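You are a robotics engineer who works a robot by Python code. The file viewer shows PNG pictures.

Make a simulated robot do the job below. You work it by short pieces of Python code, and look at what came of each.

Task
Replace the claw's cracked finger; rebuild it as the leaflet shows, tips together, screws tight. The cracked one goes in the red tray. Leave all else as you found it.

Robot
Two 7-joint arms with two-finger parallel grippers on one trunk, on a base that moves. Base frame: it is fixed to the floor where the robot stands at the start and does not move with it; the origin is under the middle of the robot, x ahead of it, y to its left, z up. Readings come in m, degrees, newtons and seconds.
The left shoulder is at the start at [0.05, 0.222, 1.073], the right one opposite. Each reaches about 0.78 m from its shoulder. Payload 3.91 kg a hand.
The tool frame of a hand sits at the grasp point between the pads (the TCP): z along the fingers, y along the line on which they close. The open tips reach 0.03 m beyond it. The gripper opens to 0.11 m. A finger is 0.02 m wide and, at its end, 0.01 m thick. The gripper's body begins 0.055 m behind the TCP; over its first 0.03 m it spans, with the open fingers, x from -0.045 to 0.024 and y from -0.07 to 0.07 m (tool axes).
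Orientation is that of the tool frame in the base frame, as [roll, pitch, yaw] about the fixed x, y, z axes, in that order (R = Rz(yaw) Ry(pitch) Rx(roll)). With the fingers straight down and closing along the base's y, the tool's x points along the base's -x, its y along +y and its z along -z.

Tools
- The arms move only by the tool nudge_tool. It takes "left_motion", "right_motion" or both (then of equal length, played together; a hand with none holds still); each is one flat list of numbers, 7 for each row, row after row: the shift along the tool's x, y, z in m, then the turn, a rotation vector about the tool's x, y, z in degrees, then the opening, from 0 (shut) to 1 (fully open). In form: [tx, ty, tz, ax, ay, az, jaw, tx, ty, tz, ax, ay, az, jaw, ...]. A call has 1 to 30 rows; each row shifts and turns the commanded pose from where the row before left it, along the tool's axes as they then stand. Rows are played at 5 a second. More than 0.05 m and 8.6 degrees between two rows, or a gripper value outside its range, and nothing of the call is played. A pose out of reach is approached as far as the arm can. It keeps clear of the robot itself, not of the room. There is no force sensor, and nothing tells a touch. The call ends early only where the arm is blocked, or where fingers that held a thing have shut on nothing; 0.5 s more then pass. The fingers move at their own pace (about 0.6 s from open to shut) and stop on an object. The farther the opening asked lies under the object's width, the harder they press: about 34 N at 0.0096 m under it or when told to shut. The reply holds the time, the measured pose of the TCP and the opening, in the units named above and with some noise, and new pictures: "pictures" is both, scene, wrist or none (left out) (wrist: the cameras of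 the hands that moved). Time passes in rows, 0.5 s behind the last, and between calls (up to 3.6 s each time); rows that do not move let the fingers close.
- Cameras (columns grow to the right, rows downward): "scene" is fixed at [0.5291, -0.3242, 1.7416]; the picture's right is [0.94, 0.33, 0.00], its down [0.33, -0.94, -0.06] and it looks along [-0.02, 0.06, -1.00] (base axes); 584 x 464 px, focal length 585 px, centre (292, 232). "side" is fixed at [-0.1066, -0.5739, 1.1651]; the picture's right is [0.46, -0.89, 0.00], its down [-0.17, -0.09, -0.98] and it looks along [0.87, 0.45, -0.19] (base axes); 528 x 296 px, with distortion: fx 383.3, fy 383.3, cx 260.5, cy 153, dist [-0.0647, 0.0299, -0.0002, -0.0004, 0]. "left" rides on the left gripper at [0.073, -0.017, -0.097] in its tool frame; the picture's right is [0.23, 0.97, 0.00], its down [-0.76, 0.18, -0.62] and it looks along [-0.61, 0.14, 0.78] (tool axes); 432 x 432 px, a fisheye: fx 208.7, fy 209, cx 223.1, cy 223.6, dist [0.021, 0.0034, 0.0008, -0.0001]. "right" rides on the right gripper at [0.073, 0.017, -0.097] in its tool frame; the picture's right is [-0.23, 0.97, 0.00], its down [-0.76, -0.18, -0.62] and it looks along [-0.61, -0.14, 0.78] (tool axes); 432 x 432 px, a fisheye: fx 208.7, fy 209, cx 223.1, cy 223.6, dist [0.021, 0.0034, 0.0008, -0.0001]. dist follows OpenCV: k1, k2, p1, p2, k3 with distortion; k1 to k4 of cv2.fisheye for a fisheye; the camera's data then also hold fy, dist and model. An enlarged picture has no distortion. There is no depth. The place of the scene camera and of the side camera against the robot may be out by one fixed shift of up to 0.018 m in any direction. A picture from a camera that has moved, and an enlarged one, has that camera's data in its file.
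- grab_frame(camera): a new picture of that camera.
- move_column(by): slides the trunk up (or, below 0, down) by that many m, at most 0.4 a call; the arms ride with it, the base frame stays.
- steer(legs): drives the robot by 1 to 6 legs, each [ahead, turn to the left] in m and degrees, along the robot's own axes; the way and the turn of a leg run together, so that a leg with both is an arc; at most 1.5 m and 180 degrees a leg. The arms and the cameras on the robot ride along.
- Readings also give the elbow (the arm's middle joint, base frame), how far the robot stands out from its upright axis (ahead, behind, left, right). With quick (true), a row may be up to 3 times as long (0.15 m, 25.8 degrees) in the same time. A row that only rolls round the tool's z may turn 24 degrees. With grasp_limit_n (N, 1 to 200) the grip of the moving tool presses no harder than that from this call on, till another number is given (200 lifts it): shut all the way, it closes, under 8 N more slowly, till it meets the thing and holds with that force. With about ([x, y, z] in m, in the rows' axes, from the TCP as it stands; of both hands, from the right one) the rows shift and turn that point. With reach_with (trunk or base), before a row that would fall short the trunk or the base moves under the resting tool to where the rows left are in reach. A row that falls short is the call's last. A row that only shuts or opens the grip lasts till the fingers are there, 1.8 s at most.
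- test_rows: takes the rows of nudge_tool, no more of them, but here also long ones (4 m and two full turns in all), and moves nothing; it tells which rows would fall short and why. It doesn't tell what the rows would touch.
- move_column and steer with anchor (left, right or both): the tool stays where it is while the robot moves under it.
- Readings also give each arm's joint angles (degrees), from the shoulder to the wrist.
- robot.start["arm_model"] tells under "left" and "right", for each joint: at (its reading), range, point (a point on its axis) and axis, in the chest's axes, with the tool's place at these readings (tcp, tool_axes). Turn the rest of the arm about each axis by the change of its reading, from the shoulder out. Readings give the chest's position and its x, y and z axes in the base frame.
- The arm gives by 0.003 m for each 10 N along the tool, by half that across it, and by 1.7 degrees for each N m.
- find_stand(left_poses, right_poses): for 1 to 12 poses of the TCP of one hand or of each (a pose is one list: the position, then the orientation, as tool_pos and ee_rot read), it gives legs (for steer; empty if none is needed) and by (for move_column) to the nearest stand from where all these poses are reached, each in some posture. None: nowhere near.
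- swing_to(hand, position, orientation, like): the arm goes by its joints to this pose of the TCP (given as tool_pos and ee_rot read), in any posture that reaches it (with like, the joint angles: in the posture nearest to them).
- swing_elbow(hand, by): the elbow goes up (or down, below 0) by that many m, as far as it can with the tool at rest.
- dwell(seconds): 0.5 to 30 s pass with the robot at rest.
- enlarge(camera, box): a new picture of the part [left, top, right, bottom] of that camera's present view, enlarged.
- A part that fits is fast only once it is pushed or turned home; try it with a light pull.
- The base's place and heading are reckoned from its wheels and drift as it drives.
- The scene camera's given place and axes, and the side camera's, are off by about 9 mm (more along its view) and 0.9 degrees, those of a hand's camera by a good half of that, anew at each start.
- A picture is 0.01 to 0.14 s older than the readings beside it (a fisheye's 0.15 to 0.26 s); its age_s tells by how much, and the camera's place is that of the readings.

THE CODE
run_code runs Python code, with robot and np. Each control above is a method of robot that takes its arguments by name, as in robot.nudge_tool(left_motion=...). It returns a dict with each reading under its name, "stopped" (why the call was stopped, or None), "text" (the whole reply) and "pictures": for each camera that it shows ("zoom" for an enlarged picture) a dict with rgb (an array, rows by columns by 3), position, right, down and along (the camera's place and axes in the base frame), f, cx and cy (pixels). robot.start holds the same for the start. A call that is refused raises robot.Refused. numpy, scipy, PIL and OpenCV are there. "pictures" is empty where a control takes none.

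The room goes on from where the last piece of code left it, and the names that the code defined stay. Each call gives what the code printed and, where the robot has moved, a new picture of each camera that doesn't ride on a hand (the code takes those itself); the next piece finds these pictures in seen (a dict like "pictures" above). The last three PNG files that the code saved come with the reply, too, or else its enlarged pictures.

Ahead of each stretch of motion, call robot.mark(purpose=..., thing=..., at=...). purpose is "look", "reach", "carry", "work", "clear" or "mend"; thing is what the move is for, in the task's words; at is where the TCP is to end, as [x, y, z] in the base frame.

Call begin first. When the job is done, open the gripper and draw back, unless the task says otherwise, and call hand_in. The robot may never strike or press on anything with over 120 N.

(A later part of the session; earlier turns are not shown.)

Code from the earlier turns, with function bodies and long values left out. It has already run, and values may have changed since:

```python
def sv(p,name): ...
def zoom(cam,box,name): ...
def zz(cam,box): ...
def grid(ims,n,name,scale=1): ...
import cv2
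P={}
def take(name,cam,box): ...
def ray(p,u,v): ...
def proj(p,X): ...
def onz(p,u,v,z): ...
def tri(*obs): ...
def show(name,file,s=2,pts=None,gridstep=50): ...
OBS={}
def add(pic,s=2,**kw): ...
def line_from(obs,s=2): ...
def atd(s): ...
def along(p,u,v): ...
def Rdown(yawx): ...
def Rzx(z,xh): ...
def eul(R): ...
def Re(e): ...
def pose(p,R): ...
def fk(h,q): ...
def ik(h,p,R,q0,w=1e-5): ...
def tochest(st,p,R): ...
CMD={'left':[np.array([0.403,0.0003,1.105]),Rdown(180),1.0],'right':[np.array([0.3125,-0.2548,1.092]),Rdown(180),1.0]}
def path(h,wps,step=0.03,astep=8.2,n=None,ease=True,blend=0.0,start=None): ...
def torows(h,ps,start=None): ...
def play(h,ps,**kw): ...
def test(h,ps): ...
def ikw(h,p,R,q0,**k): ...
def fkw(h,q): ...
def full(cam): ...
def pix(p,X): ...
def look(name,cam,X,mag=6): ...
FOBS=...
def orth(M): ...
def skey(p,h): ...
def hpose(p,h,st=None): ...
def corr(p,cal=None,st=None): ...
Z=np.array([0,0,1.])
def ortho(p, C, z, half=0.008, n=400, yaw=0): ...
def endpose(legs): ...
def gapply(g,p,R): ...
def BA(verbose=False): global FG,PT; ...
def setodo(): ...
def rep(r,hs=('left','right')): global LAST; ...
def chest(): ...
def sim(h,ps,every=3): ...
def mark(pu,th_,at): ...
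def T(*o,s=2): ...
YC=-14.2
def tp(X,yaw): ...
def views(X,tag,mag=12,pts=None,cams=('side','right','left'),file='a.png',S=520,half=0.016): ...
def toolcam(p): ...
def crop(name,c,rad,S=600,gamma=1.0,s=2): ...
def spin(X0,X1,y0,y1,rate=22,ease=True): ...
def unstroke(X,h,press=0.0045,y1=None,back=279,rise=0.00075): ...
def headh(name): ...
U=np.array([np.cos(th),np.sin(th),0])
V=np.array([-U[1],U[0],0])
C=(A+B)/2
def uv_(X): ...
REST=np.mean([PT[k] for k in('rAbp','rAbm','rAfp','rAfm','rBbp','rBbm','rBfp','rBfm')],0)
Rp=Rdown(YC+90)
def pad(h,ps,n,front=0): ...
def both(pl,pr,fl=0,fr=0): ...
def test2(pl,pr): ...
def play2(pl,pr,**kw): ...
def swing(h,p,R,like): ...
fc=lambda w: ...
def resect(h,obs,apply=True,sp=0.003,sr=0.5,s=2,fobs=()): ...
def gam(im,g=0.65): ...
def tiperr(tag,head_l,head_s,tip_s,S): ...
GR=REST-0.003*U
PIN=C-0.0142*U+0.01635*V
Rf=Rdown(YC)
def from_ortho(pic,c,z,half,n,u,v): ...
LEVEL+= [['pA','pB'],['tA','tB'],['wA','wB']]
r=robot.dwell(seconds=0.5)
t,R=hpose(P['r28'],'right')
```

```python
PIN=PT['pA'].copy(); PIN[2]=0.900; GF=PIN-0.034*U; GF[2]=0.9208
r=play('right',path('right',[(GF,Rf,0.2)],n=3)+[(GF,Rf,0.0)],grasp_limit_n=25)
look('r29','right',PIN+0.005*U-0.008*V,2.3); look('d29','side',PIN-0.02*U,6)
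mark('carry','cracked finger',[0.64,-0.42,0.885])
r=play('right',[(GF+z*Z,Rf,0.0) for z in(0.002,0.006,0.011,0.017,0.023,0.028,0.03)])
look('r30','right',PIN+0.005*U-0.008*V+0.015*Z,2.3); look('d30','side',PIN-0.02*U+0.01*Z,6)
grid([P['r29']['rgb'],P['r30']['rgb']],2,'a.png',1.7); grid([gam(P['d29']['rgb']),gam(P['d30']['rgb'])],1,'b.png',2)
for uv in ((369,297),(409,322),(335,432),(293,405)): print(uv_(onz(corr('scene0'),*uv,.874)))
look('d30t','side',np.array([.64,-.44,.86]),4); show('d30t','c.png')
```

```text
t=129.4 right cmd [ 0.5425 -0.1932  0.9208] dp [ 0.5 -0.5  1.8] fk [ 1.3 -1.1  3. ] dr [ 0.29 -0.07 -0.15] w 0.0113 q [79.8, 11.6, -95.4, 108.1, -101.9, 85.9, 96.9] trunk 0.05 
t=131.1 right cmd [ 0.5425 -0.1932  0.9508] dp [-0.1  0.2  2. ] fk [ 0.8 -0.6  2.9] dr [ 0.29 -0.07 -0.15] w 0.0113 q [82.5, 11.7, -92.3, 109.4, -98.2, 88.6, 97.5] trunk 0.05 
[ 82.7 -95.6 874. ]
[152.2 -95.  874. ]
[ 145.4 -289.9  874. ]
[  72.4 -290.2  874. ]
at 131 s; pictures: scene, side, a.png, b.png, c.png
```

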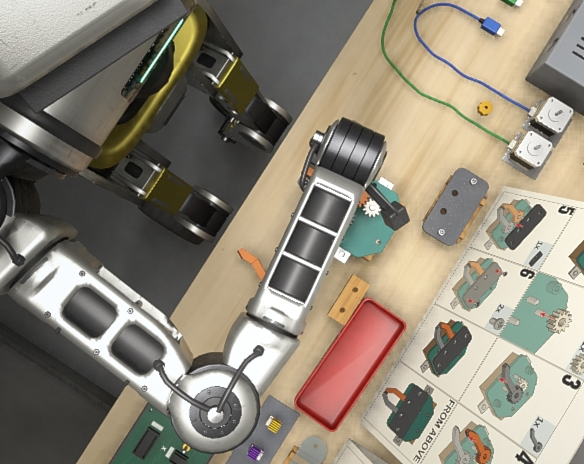

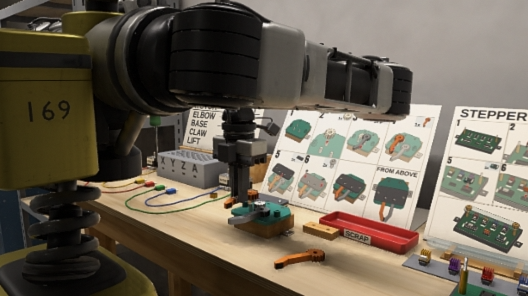

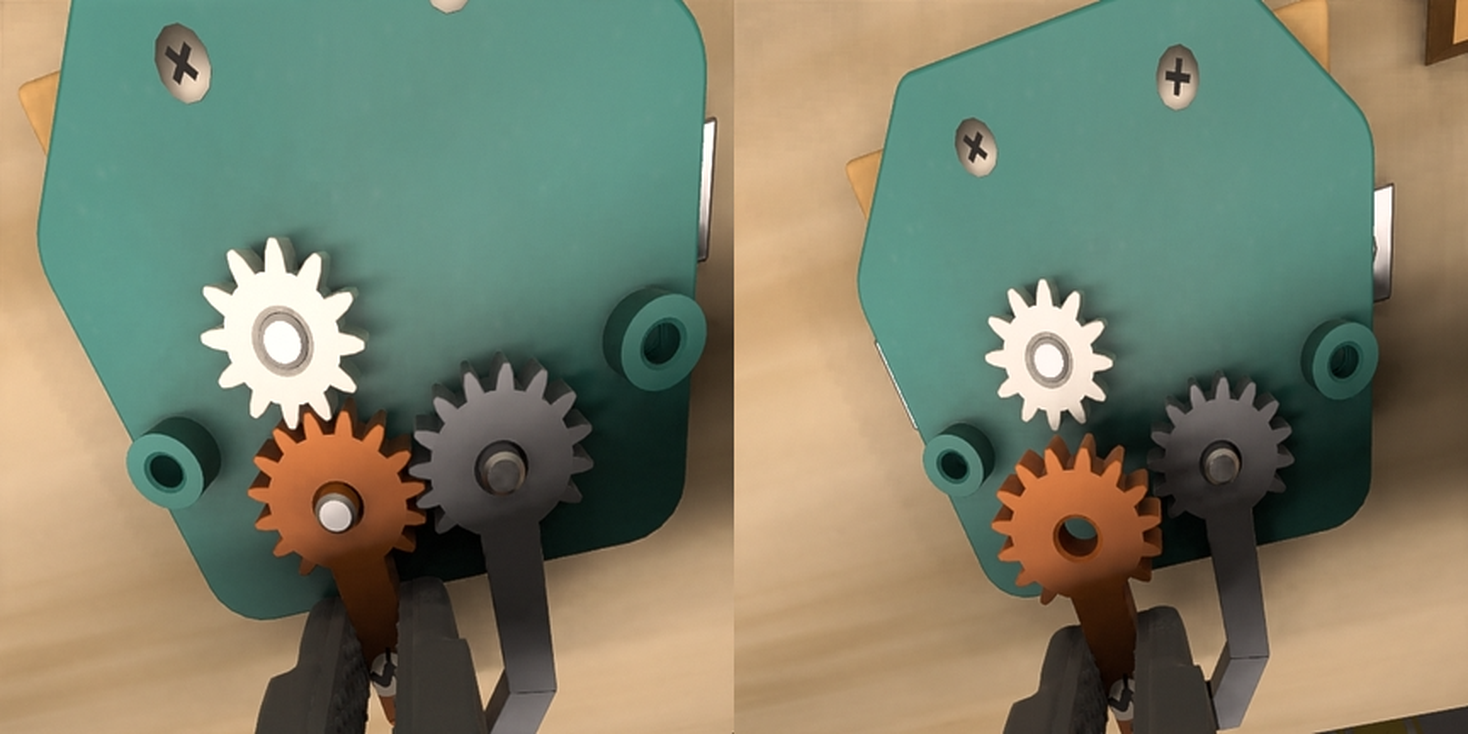

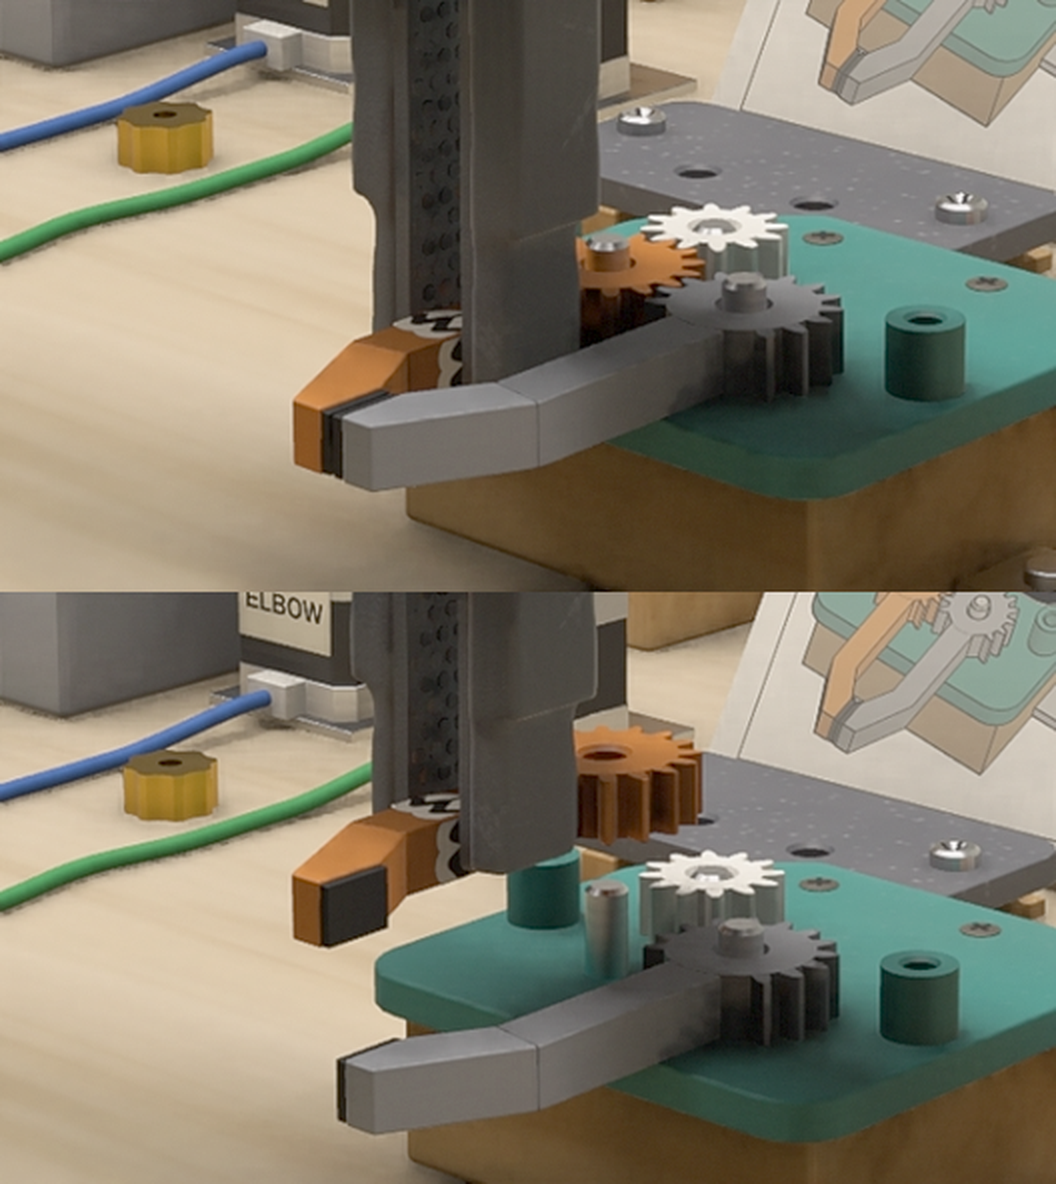

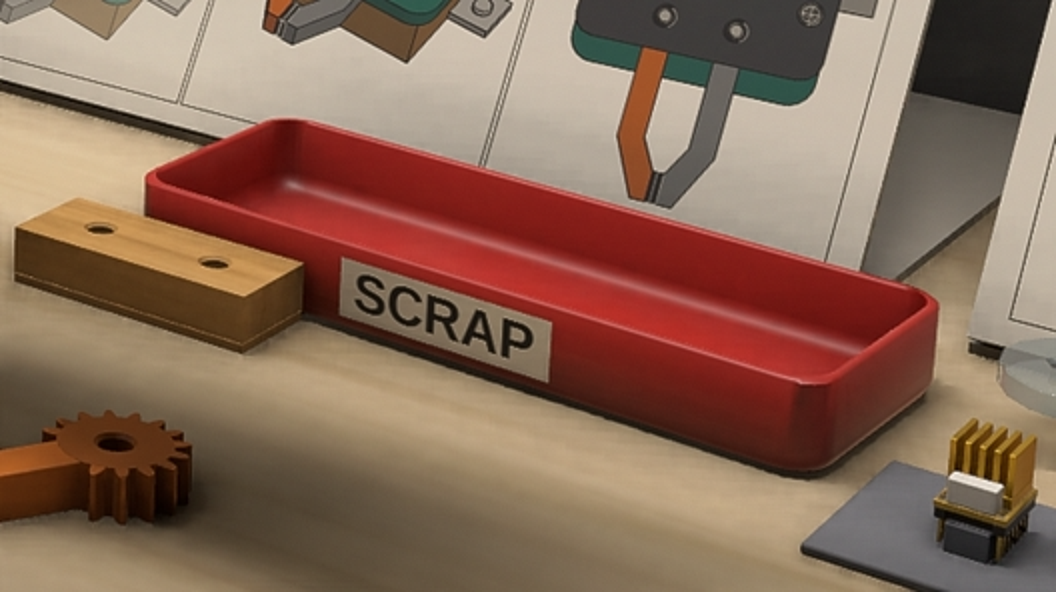

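```python
TR=C+0.113*U-0.185*V; TR[2]=0.884; Rt=Rdown(YC-83)
up=TR.copy(); up[2]=0.93
mid=C+0.03*U-0.09*V; mid[2]=0.957
ps=path('right',[(mid,Rdown(YC-42),0),(up,Rt,0),(TR+0.008*Z,Rt,0)],step=0.026,blend=0.8)+[(TR+0.002*Z,Rt,0),(TR,Rt,0)]
tx=test('right',ps); print(len(ps),tx)
# the spare finger's arm from the scene camera
q=corr('s_fin'); zs=PT['sh'][2]
ea=[onz(q,u/2,v/2,zs) for u,v in((217,246),(340,463),(166,287),(283,497))]
dS=(ea[1]-ea[0])+(ea[3]-ea[2]); dS/=np.linalg.norm(dS); YS=np.degrees(np.arctan2(dS[1],dS[0])); print(YS,[np.cross(dS,e-PT['sh'])[2] for e in ea])
GS=PT['sh']-0.034*dS; GS[2]=zs+0.0207; Rs=Rdown(YS)
if 'every' in tx:
    r=play('right',ps)
    look('d31','side',np.array([.64,-.44,.86]),4); show('d31','a.png'); look('r31','right',TR-0.03*Z,1.6); show('r31','b.png')
```

```text
15 every row is in reach
-42.19662737151078 [np.float64(0.006161426110888248), np.float64(0.006308514669004459), np.float64(-0.005584963175838568), np.float64(-0.0057320517339547825)]
t=134.3 right cmd [ 0.6495 -0.4278  0.884 ] dp [ 0.5 -1.1  2.2] fk [ 0.5 -0.9  2.2] dr [ 0.09 -0.11  0.05] w 0.0113 q [75.3, 36.5, -90.2, 86.7, -101.3, 80.3, 133.6] trunk 0.05
at 134 s; pictures: scene, side, a.png, b.png
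```

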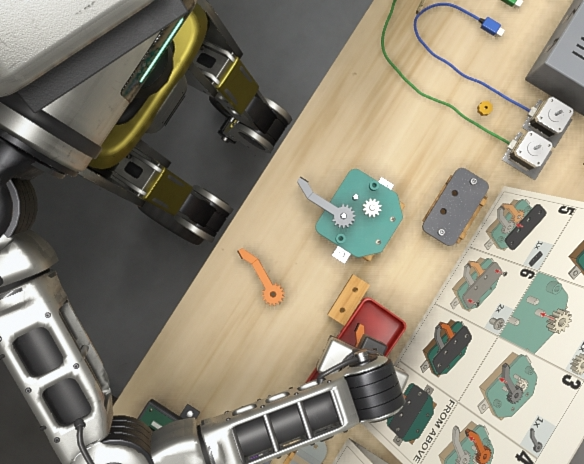

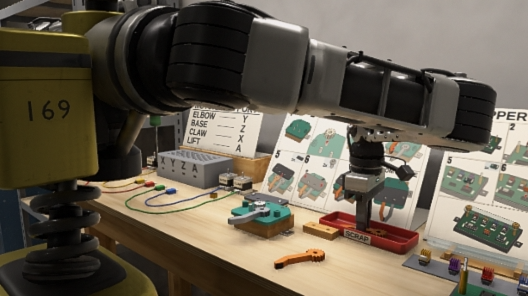

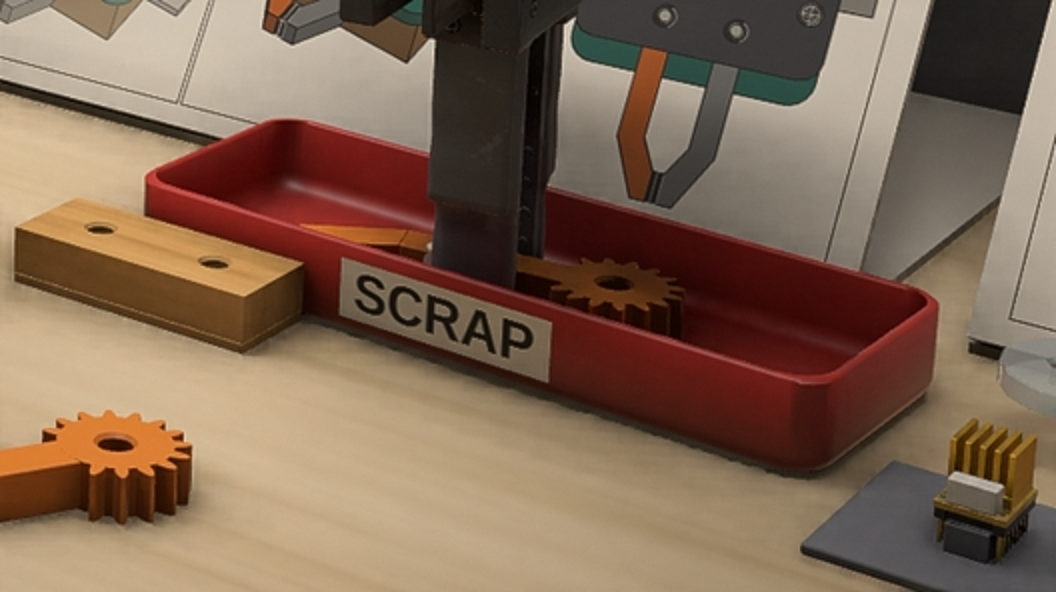

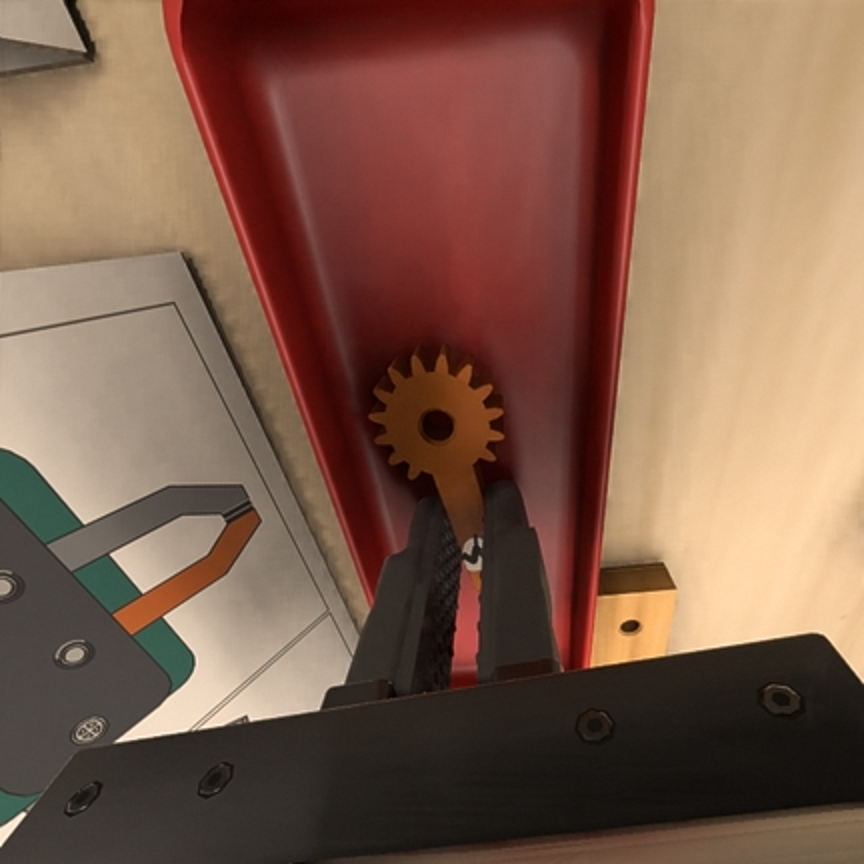

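```python
look('s31','scene',PT['hA']-0.02*U,5)
mark('clear','cracked finger',TR+0.04*Z)
r=play('right',[(TR-0.0005*Z,Rt,0.22)])
mark('reach','spare finger',GS)
ps=path('right',[(TR+0.04*Z,Rdown(YC-80),0.22),(GS+0.04*Z,Rs,0.24),(GS+0.008*Z,Rs,0.24)],step=0.025,blend=0.7)+[(GS+0.002*Z,Rs,0.24),(GS,Rs,0.24)]
tx=test('right',ps); print(len(ps),tx,[uv_(p[0]) for p in ps[:4]])
if 'every' in tx:
    r=play('right',ps+[(GS,Rs,0.0)],grasp_limit_n=30)
    look('r32','right',PT['sh']+0.005*dS,2.3); look('d32','side',GS-0.02*Z,6)
    def toolortho(n,c=(0.02,0),z=0.0208,half=0.04,N=720):
        q=toolcam(n); g=(np.arange(N)+.5)/N*2*half-half; X=np.array([c[0],c[1],z])+g[None,:,None]*np.array([1,0,0])+g[:,None,None]*np.array([0,1,0]); uv=(proj(q,X)-0.5).astype(np.float32)
        return cv2.remap(q['rgb'],uv[...,0],uv[...,1],cv2.INTER_CUBIC)
    grid([gam(toolortho('r30')),gam(toolortho('r32'))],2,'a.png'); show('d32','b.png')
    grid([ortho(n,C-0.035*U,0.9,half=0.07,n=720,yaw=YC) for n in('s25','s31')],2,'c.png')
```

```text
t=135.1 right cmd [ 0.6495 -0.4278  0.8835] dp [ 0.5 -0.2  0.8] fk [ 0.3 -1.5  1.3] dr [ 0.09 -0.11  0.05] w 0.0241 q [75.2, 36.5, -90.3, 86.6, -101.4, 80.2, 133.6] trunk 0.05 
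14 every row is in reach [array([ 113. , -185. ,  896.4]), array([ 110. , -184.5,  916.8]), array([  93.9, -181.7,  923.7]), array([  70.7, -177.7,  923.4])]
t=139.1 right cmd [ 0.4796 -0.3523  0.8813] dp [-0.   0.5 -0.1] fk [0.3 0.2 2. ] dr [ 0.13  0.15 -0.05] w 0.0107 q [73.7, 46.6, -99.6, 128.8, -112.3, 80.5, 112.3] trunk 0.05
at 139 s; pictures: scene, side, a.png, b.png, c.png
```

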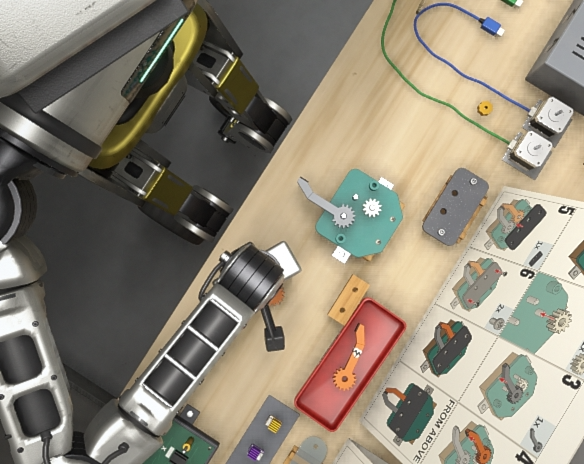

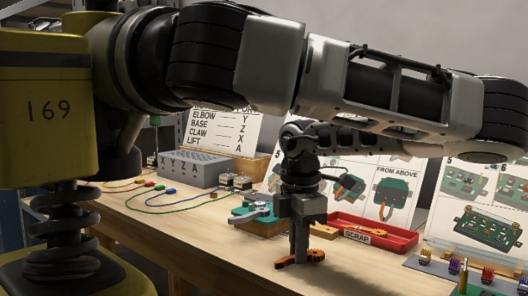

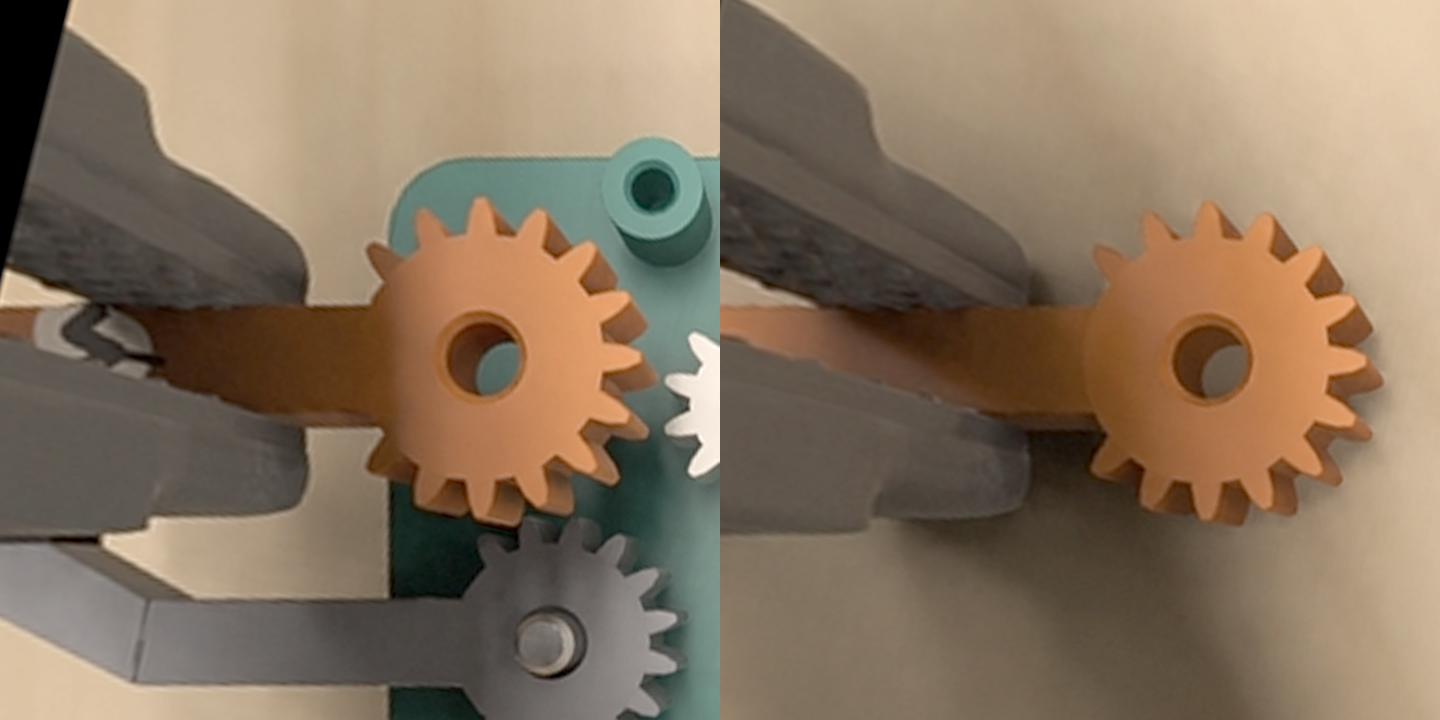

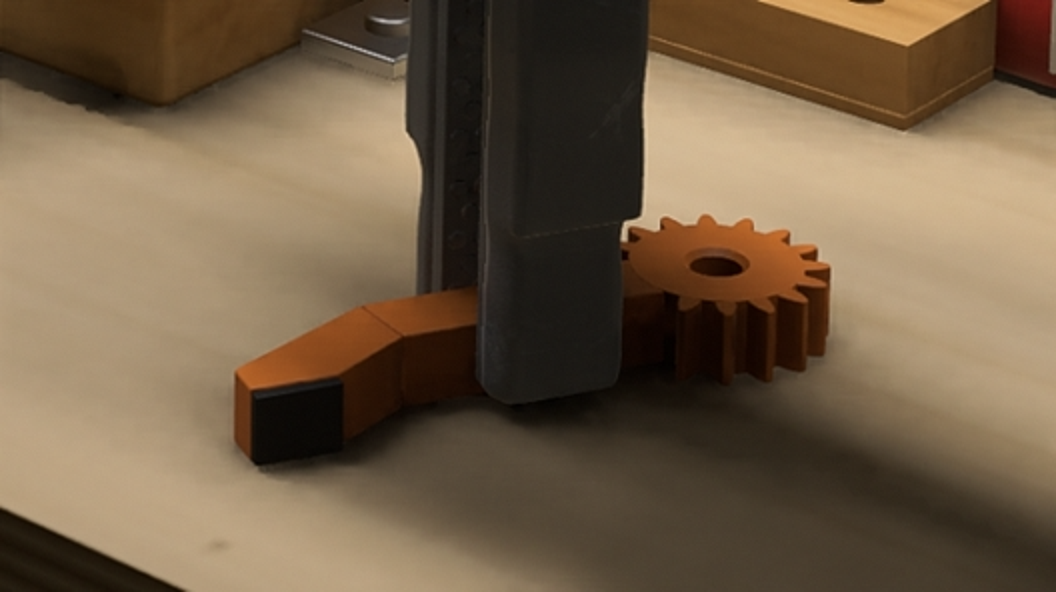

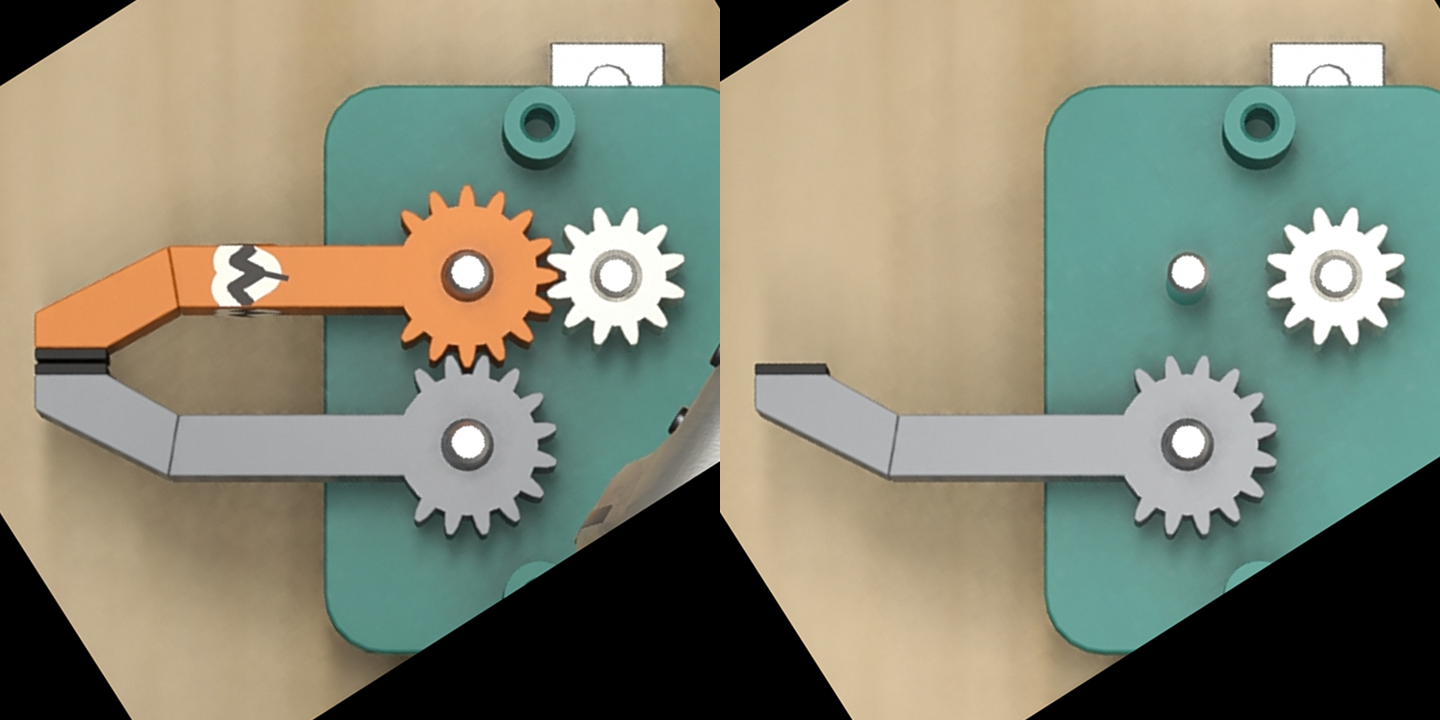

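```python
HOLE=np.array([0.0343,0,0.0215])
def fp(dz,dy=0.0,off=np.zeros(3),j=0.0): R=Rdown(YC+dy); return (PIN+off+dz*Z-R@HOLE,R,j)
mark('carry','spare finger',fp(0)[0])
ps=path('right',[(GS+0.03*Z,Rs,0),(GS+0.075*Z+0.04*V,Rdown(YS+10),0),fp(0.036,-0.4),fp(0.023,-0.4)],step=0.022,blend=0.9)+[fp(0.020,-0.4)]*2
tx=test('right',ps); print(len(ps),tx,[uv_(p[0]) for p in ps])
if 'every' in tx:
    r=play('right',ps)
    look('r33','right',PIN+0.005*U-0.008*V+0.01*Z,2.3); look('d33','side',PIN-0.02*U+0.01*Z,7)
    show(corr('r33'),'a.png',2,[PT[k] for k in('wA','wB','geo','gei','pA','pB','pC','tA','tB')]+[PIN+0.02*Z]); show(corr('d33'),'b.png',2,[PIN+0.02*Z,PT['pA']])
    look('l33','left',PIN-0.02*U+0.01*Z,7); show('l33','c.png')
```

```text
14 every row is in reach [array([ -70.2, -153.5,  893.1]), array([ -70.2, -148.7,  912.6]), array([ -70.2, -137.3,  929.6]), array([ -70.1, -122.8,  945.1]), array([ -68.6, -105.8,  954.4]), array([-65.5, -85.5, 956.6]), array([-62. , -64.5, 956.8]), array([-58.5, -43.4, 957. ]), array([-55. , -22.3, 957.1]), array([-51.5,  -1.5, 957.1]), array([-48.7,  15.2, 952.8]), array([-48.5,  16.5, 944.5]), array([-48.5,  16.5, 941.5]), array([-48.5,  16.5, 941.5])]
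t=142.0 right cmd [ 0.5423 -0.1929  0.9415] dp [ 1.2 -0.2  3.1] fk [ 1.  -0.1  3.9] dr [-0.1   0.03 -0.25] w 0.0107 q [82.0, 11.3, -93.4, 108.8, -98.9, 87.9, 97.8] trunk 0.05
at 142 s; pictures: scene, side, a.png, b.png, c.png
```

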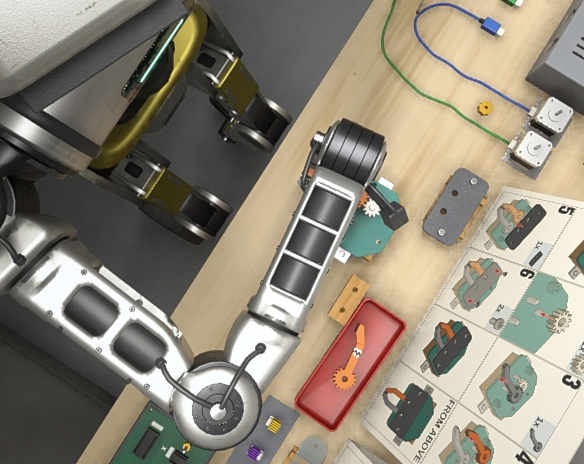

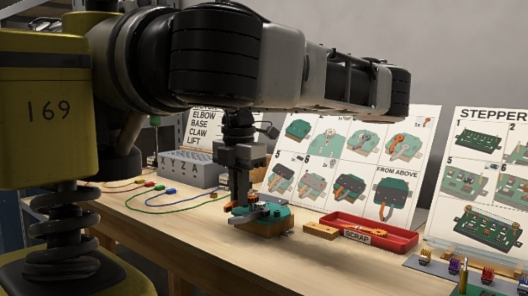

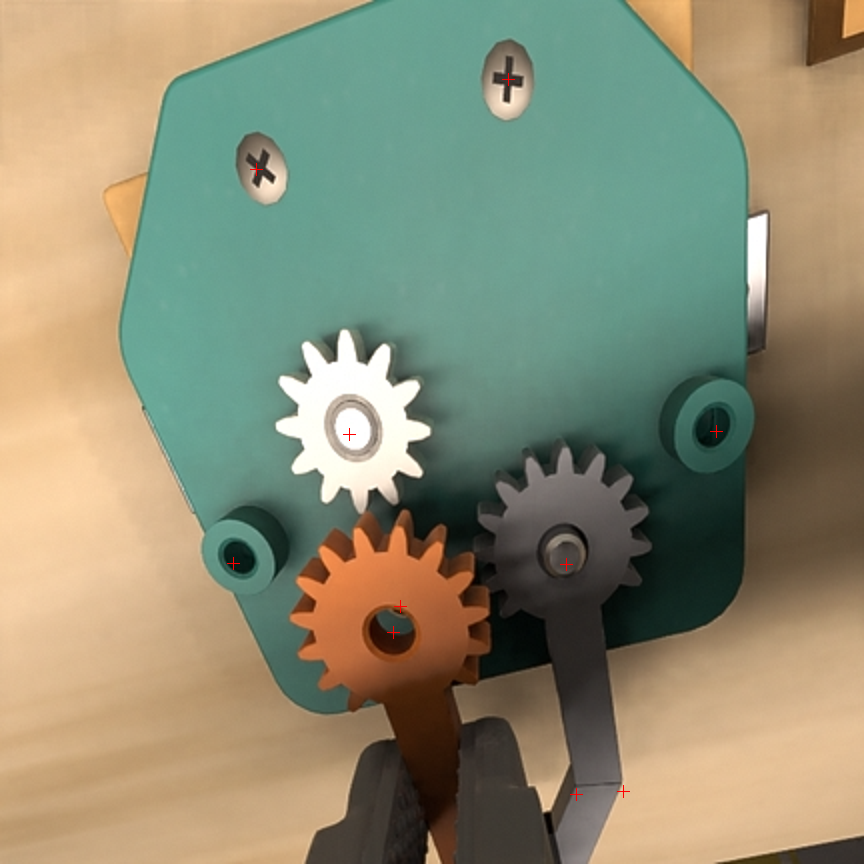

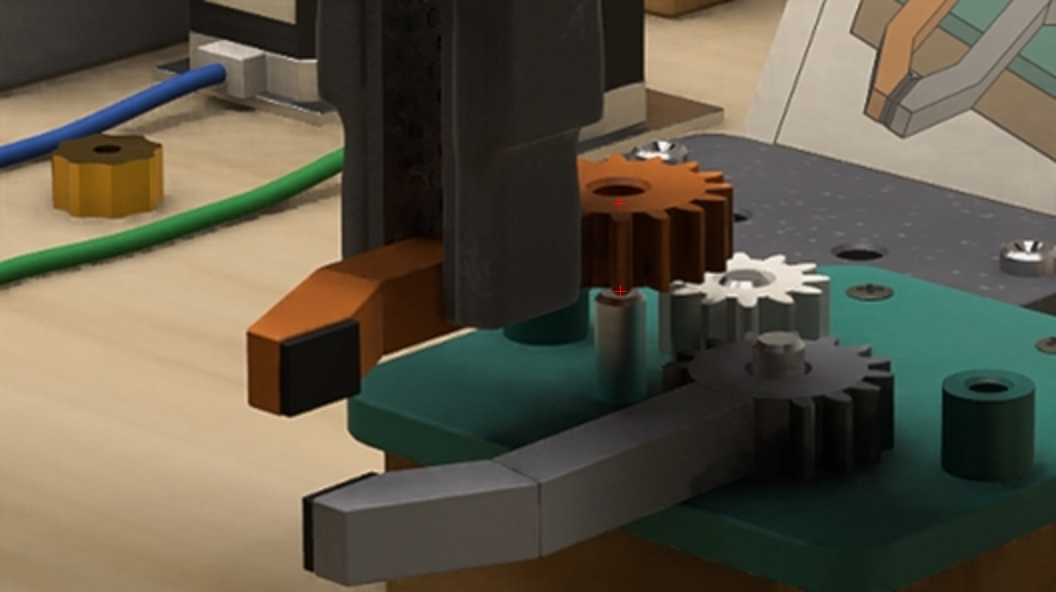

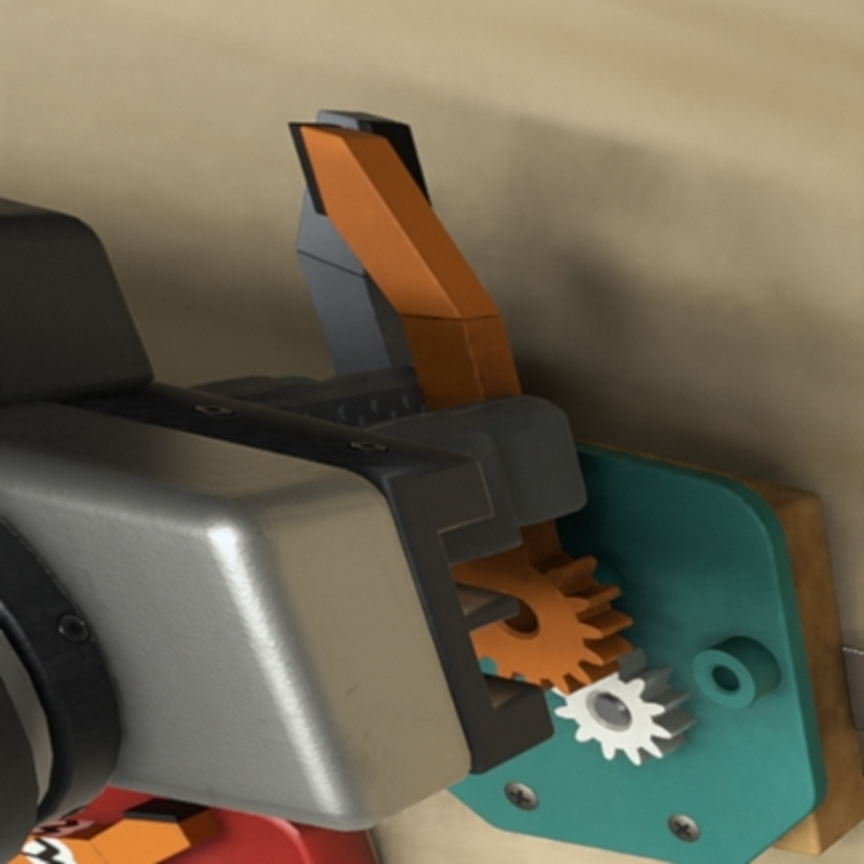

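```python
def rs(h,pic,apply=True,**k): return resect(h,[(pic,n,*uv) for n,uv in k.items()],apply=apply,sr=0.2)
rs('right','r33',wA=(261,168),wB=(508,79),pC=(352,428),tA=(237,557),tB=(713,427),pB=(564,556),geo=(622,783),gei=(576,786))
X,e=T(('r33',391,633),('d33',618,186)); print(uv_(X),uv_(PIN),e, CMD['right'][1].T@(X-CMD['right'][0]))
# the same measure for the old finger while it sat on the pin
print('old hole in tool',onz(toolcam('r30'),(1078-734)/1.7,535/1.7,0.0208),'pin in tool',onz(toolcam('r29'),335/1.7,514/1.7,0.0208-0.0058))
for n,uv in dict(oto=(248,329),oeo=(320,268),oei=(382,288)).items():
    o,dd=ray(corr('d33'),uv[0]/2,uv[1]/2); Y=o+dd*((PT[n]+(X-PIN)-o)@U)/(dd@U); print(n,uv_(Y),uv_(PT[n]))
```

```text
right off [-0.3221  0.3745  2.6891] [ 0.0141 -0.0251  0.0077] rms 0.37999108726009656
[-14.5  16.5 922.9] [-14.2  16.2 900. ] [0.28, 0.28] [ 0.0344 -0.      0.0213]
old hole in tool [0.0343 0.     0.0208] pin in tool [ 0.0342 -0.0001  0.015 ]
oto [-98.1  10.1 922.4] [-97.8   9.5 899.8]
oeo [-72.3  22.3 922.5] [-72.   21.9 900.1]
oei [-70.3  11.3 921.3] [-70.   10.3 900. ]
at 142 s; pictures: none, as the robot has not moved
```

```python
HOLE=np.array([0.0344,0,0.0213])
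r=play('right',[fp(z,-0.35) for z in(0.0200,0.0175,0.015,0.0125,0.0105,0.009)])
look('r34','right',PIN+0.005*U-0.008*V+0.005*Z,2.8); look('d34','side',PIN-0.02*U+0.01*Z,7)
show(corr('r34'),'a.png',2,[PT[k] for k in('pA','pB','pC','tA','tB')]); show(corr('d34'),'b.png',2,[PIN+0.009*Z,PT['oto']+0.009*Z])
```

```text
t=143.4 right cmd [ 0.5422 -0.1929  0.9303] dp [ 0.1 -1.  -0.6] fk [ 0.9 -0.8  0.2] dr [-0.19  0.05 -0.4 ] w 0.0107 q [80.6, 11.3, -94.9, 108.2, -100.7, 86.7, 97.6] trunk 0.05
at 143 s; pictures: scene, side, a.png, b.png
```

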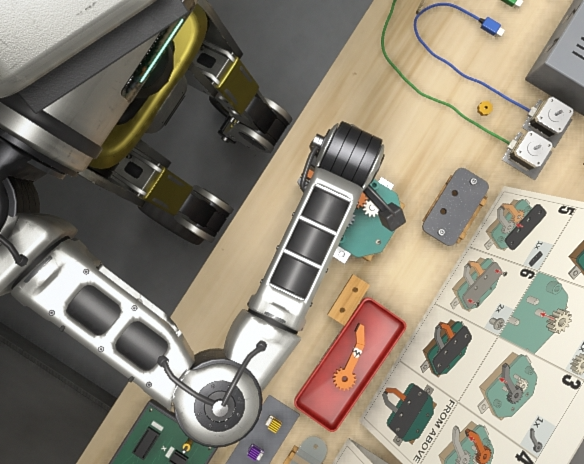

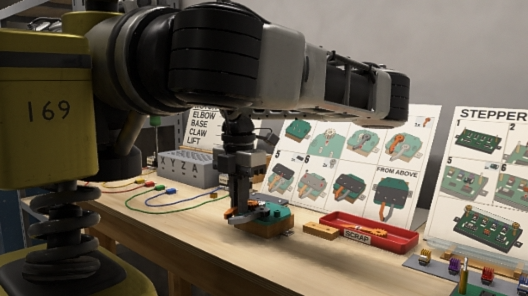

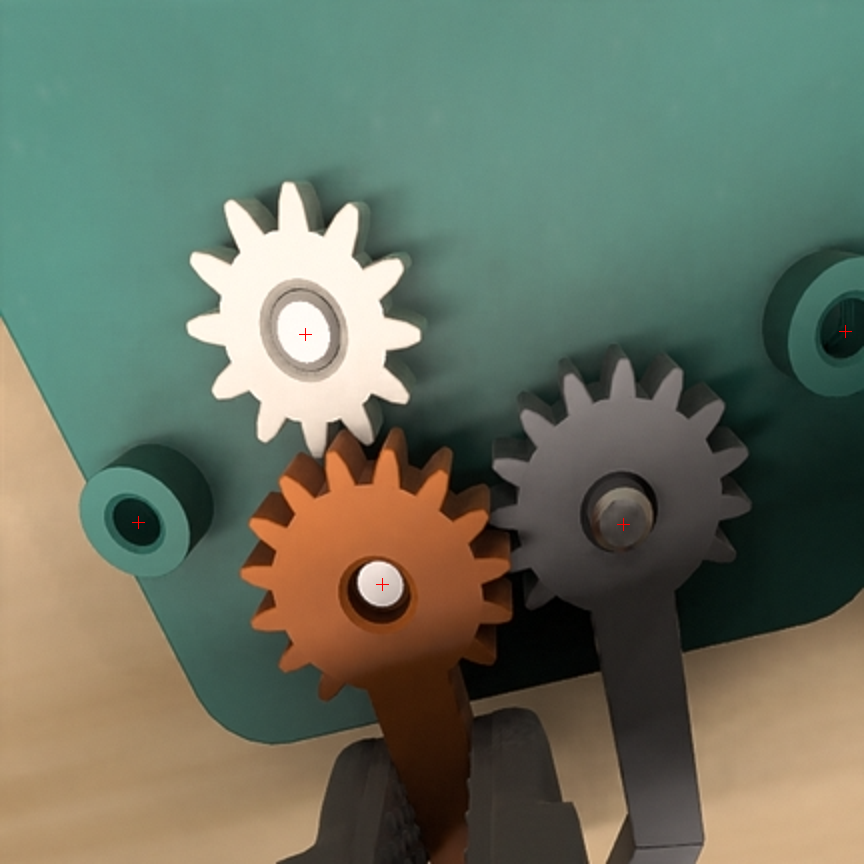

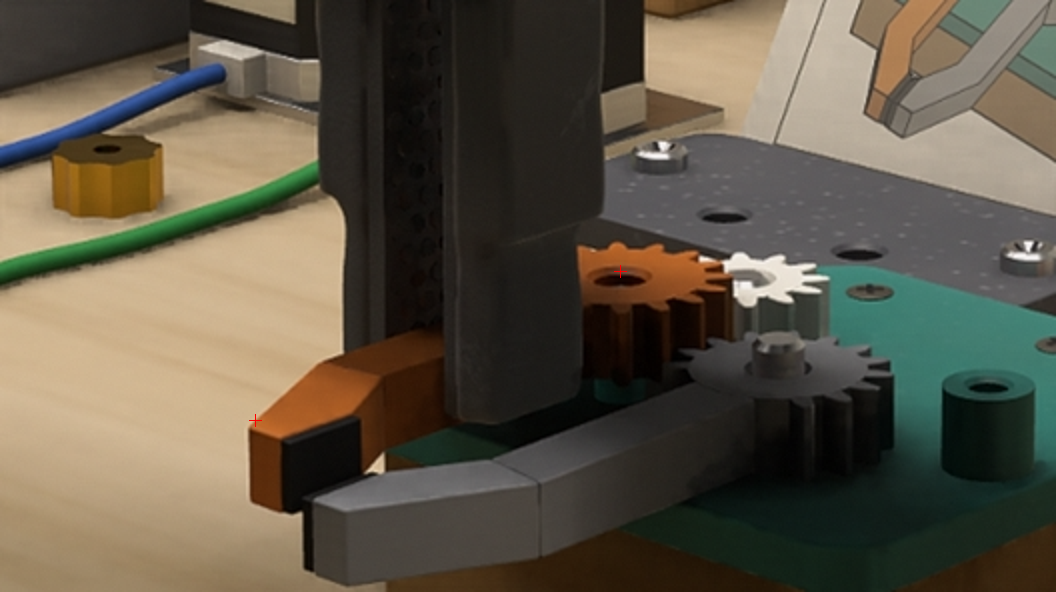

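```python
mark('work','spare finger',fp(0)[0])
r=play('right',[fp(0.006,-0.35),fp(0.003,-0.3),fp(0.0008,0.0),fp(-0.0008,0.3)])
r=play('right',[fp(0.0,0.3,j=0.2)])
look('r35','right',PIN+0.005*U-0.008*V,2.3); look('d35','side',PIN-0.02*U,6); look('l35','left',PT['oto'],9)
grid([P['r29']['rgb'],P['r35']['rgb']],2,'a.png',1.7); grid([gam(P['d29']['rgb']),gam(P['d35']['rgb'])],1,'b.png',2); show('l35','c.png')
```

```text
t=144.6 right cmd [ 0.5421 -0.1933  0.9205] dp [1.3 0.3 2. ] fk [ 1.2 -0.2  2.9] dr [-0.02 -0.1   0.05] w 0.0107 q [79.9, 11.4, -95.6, 108.1, -101.9, 85.8, 96.6] trunk 0.05 
t=145.2 right cmd [ 0.5421 -0.1933  0.9213] dp [ 1.4 -0.7 -1.5] fk [ 2.  -1.3  0.5] dr [-0.15 -0.17  0.05] w 0.0219 q [79.8, 11.5, -95.8, 108.0, -102.2, 85.7, 96.5] trunk 0.05
at 145 s; pictures: scene, side, a.png, b.png, c.png
```

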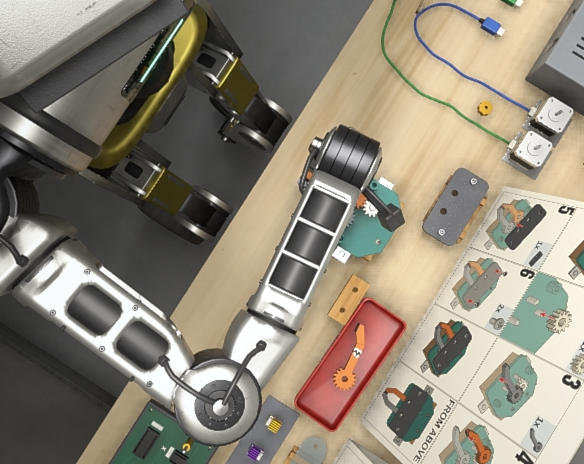

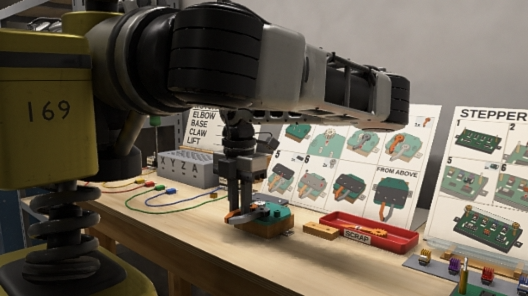

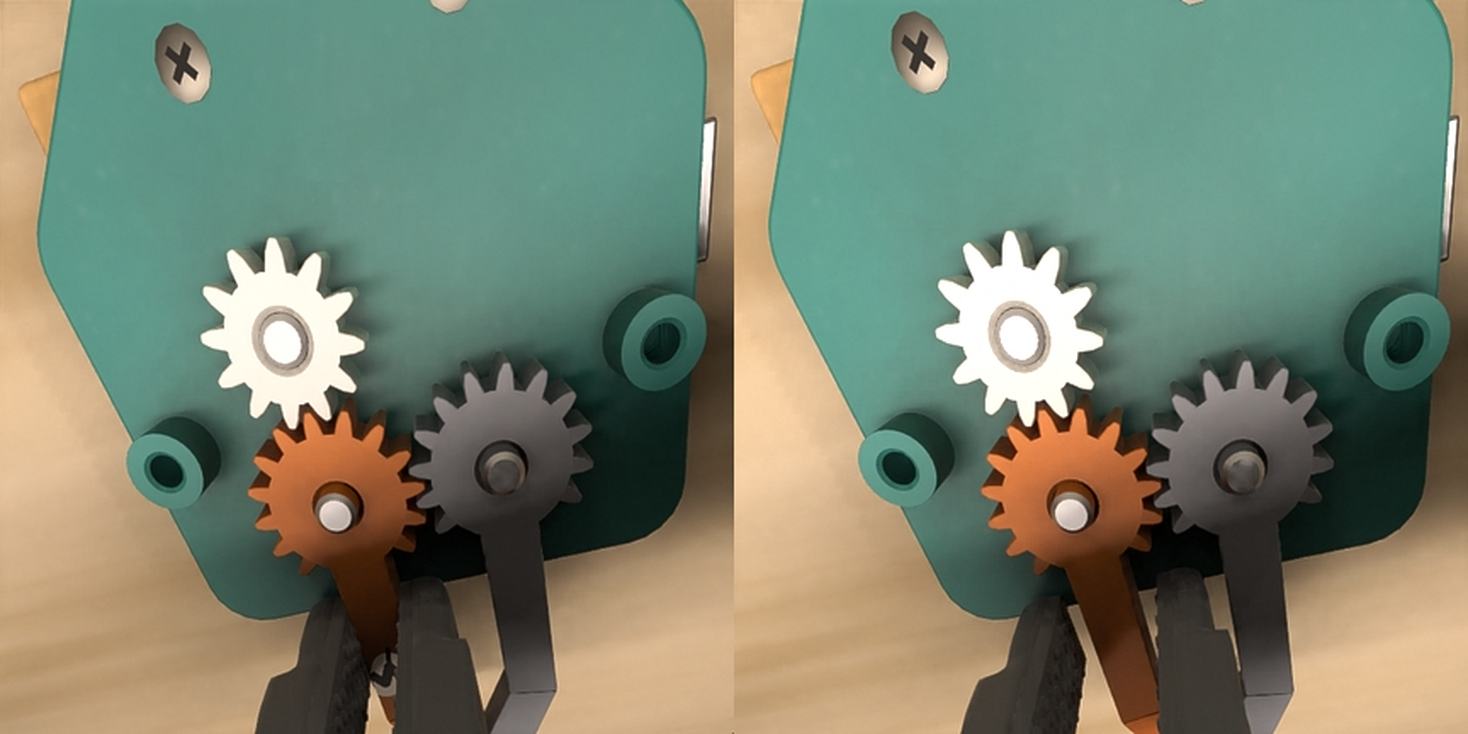

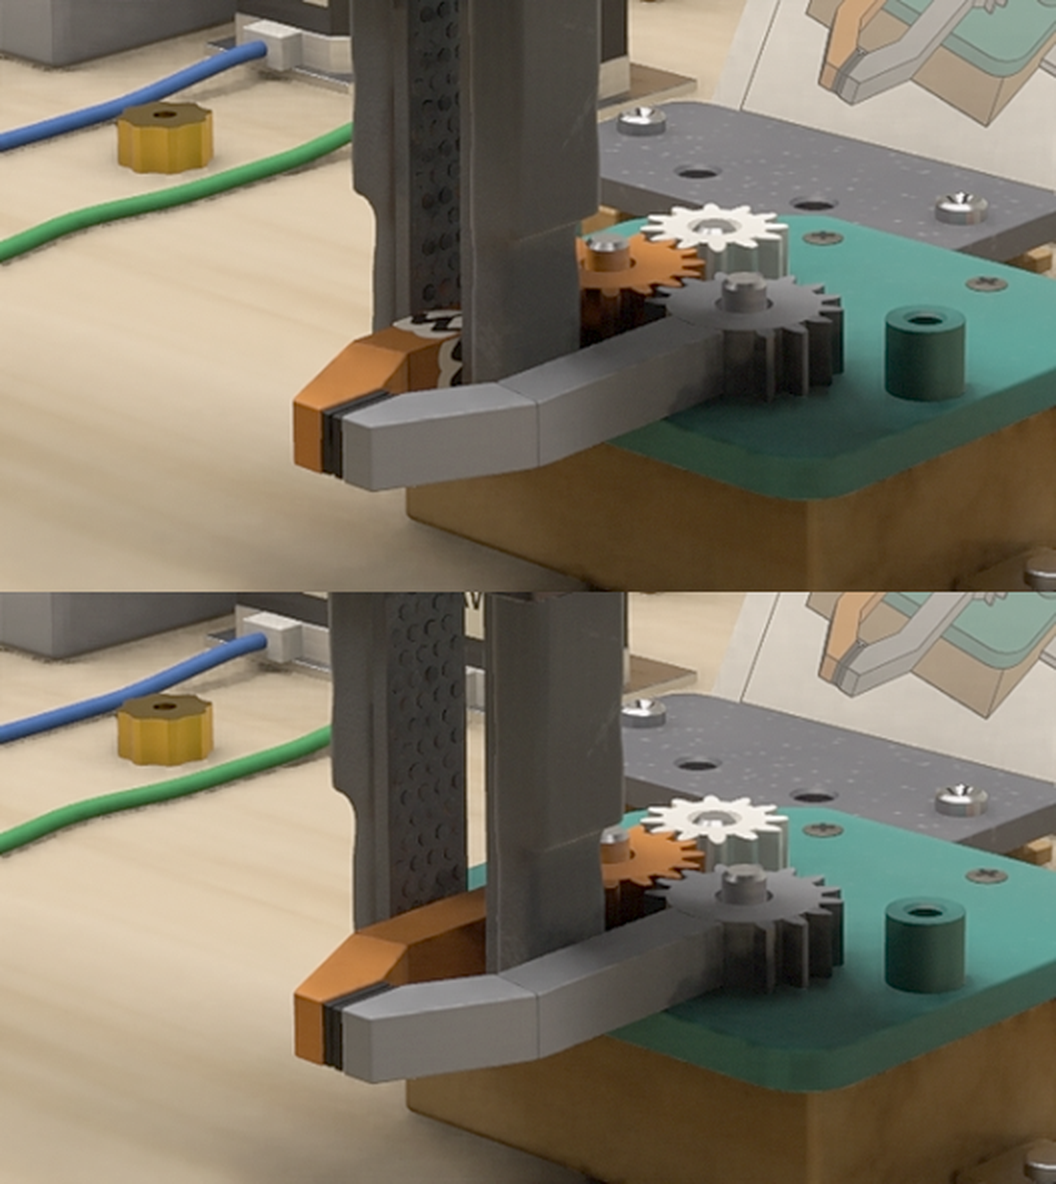

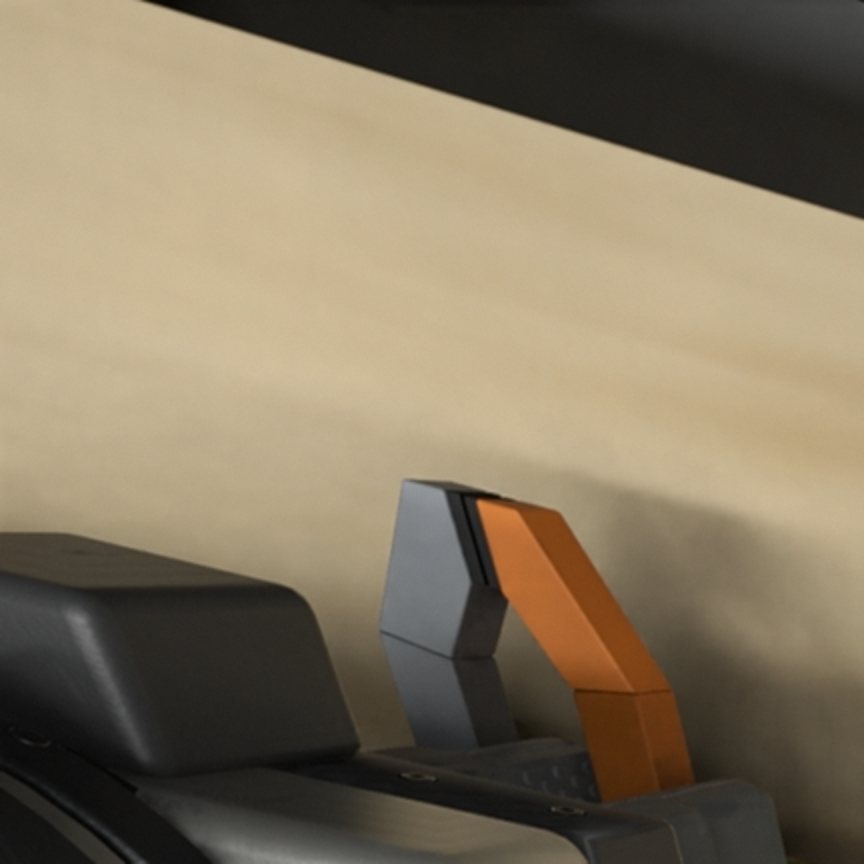

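```python
mark('reach','top plate',GR)
p0,R0,_=CMD['right']
ps=[(p0+0.006*Z,R0,0.2),(p0+0.018*Z,R0,0.2)]
ps+=path('right',[(p0+0.036*Z+0.008*U,Rdown(YC+6),0.24),(GR+0.062*Z-0.025*U-0.01*V,Rdown(YC+80),0.59),(GR+0.03*Z,Rp,0.59),(GR+0.012*Z,Rp,0.59)],step=0.025,blend=0.8,start=ps[-1],ease=False)+[(GR+0.004*Z,Rp,0.59),(GR+0.0005*Z,Rp,0.59),(GR+0.0005*Z,Rp,0.59)]
tx=test('right',ps); print(len(ps),tx)
if 'every' in tx:
    r=play('right',ps)
    look('r36','right',REST+0.01*V,2.2); look('s36','scene',PT['hA']-0.02*U,5)
    grid([gam(toolortho(n,(0,0),0.0241,0.065,520)) for n in('r23','r26','r36')],3,'a.png')
    grid([ortho(n,C-0.035*U,0.9,half=0.07,n=720,yaw=YC) for n in('s25','s36')],2,'c.png')
```

```text
18 every row is in reach
t=149.1 right cmd [ 0.726  -0.1639  0.8934] dp [ 1.7 -1.2 -2. ] fk [ 1.4 -1.2 -0.9] dr [-0.07  0.12 -0.05] w 0.0659 q [78.7, -14.2, -95.7, 43.1, -95.4, 80.2, -32.4] trunk 0.05
at 149 s; pictures: scene, side, a.png, c.png
```

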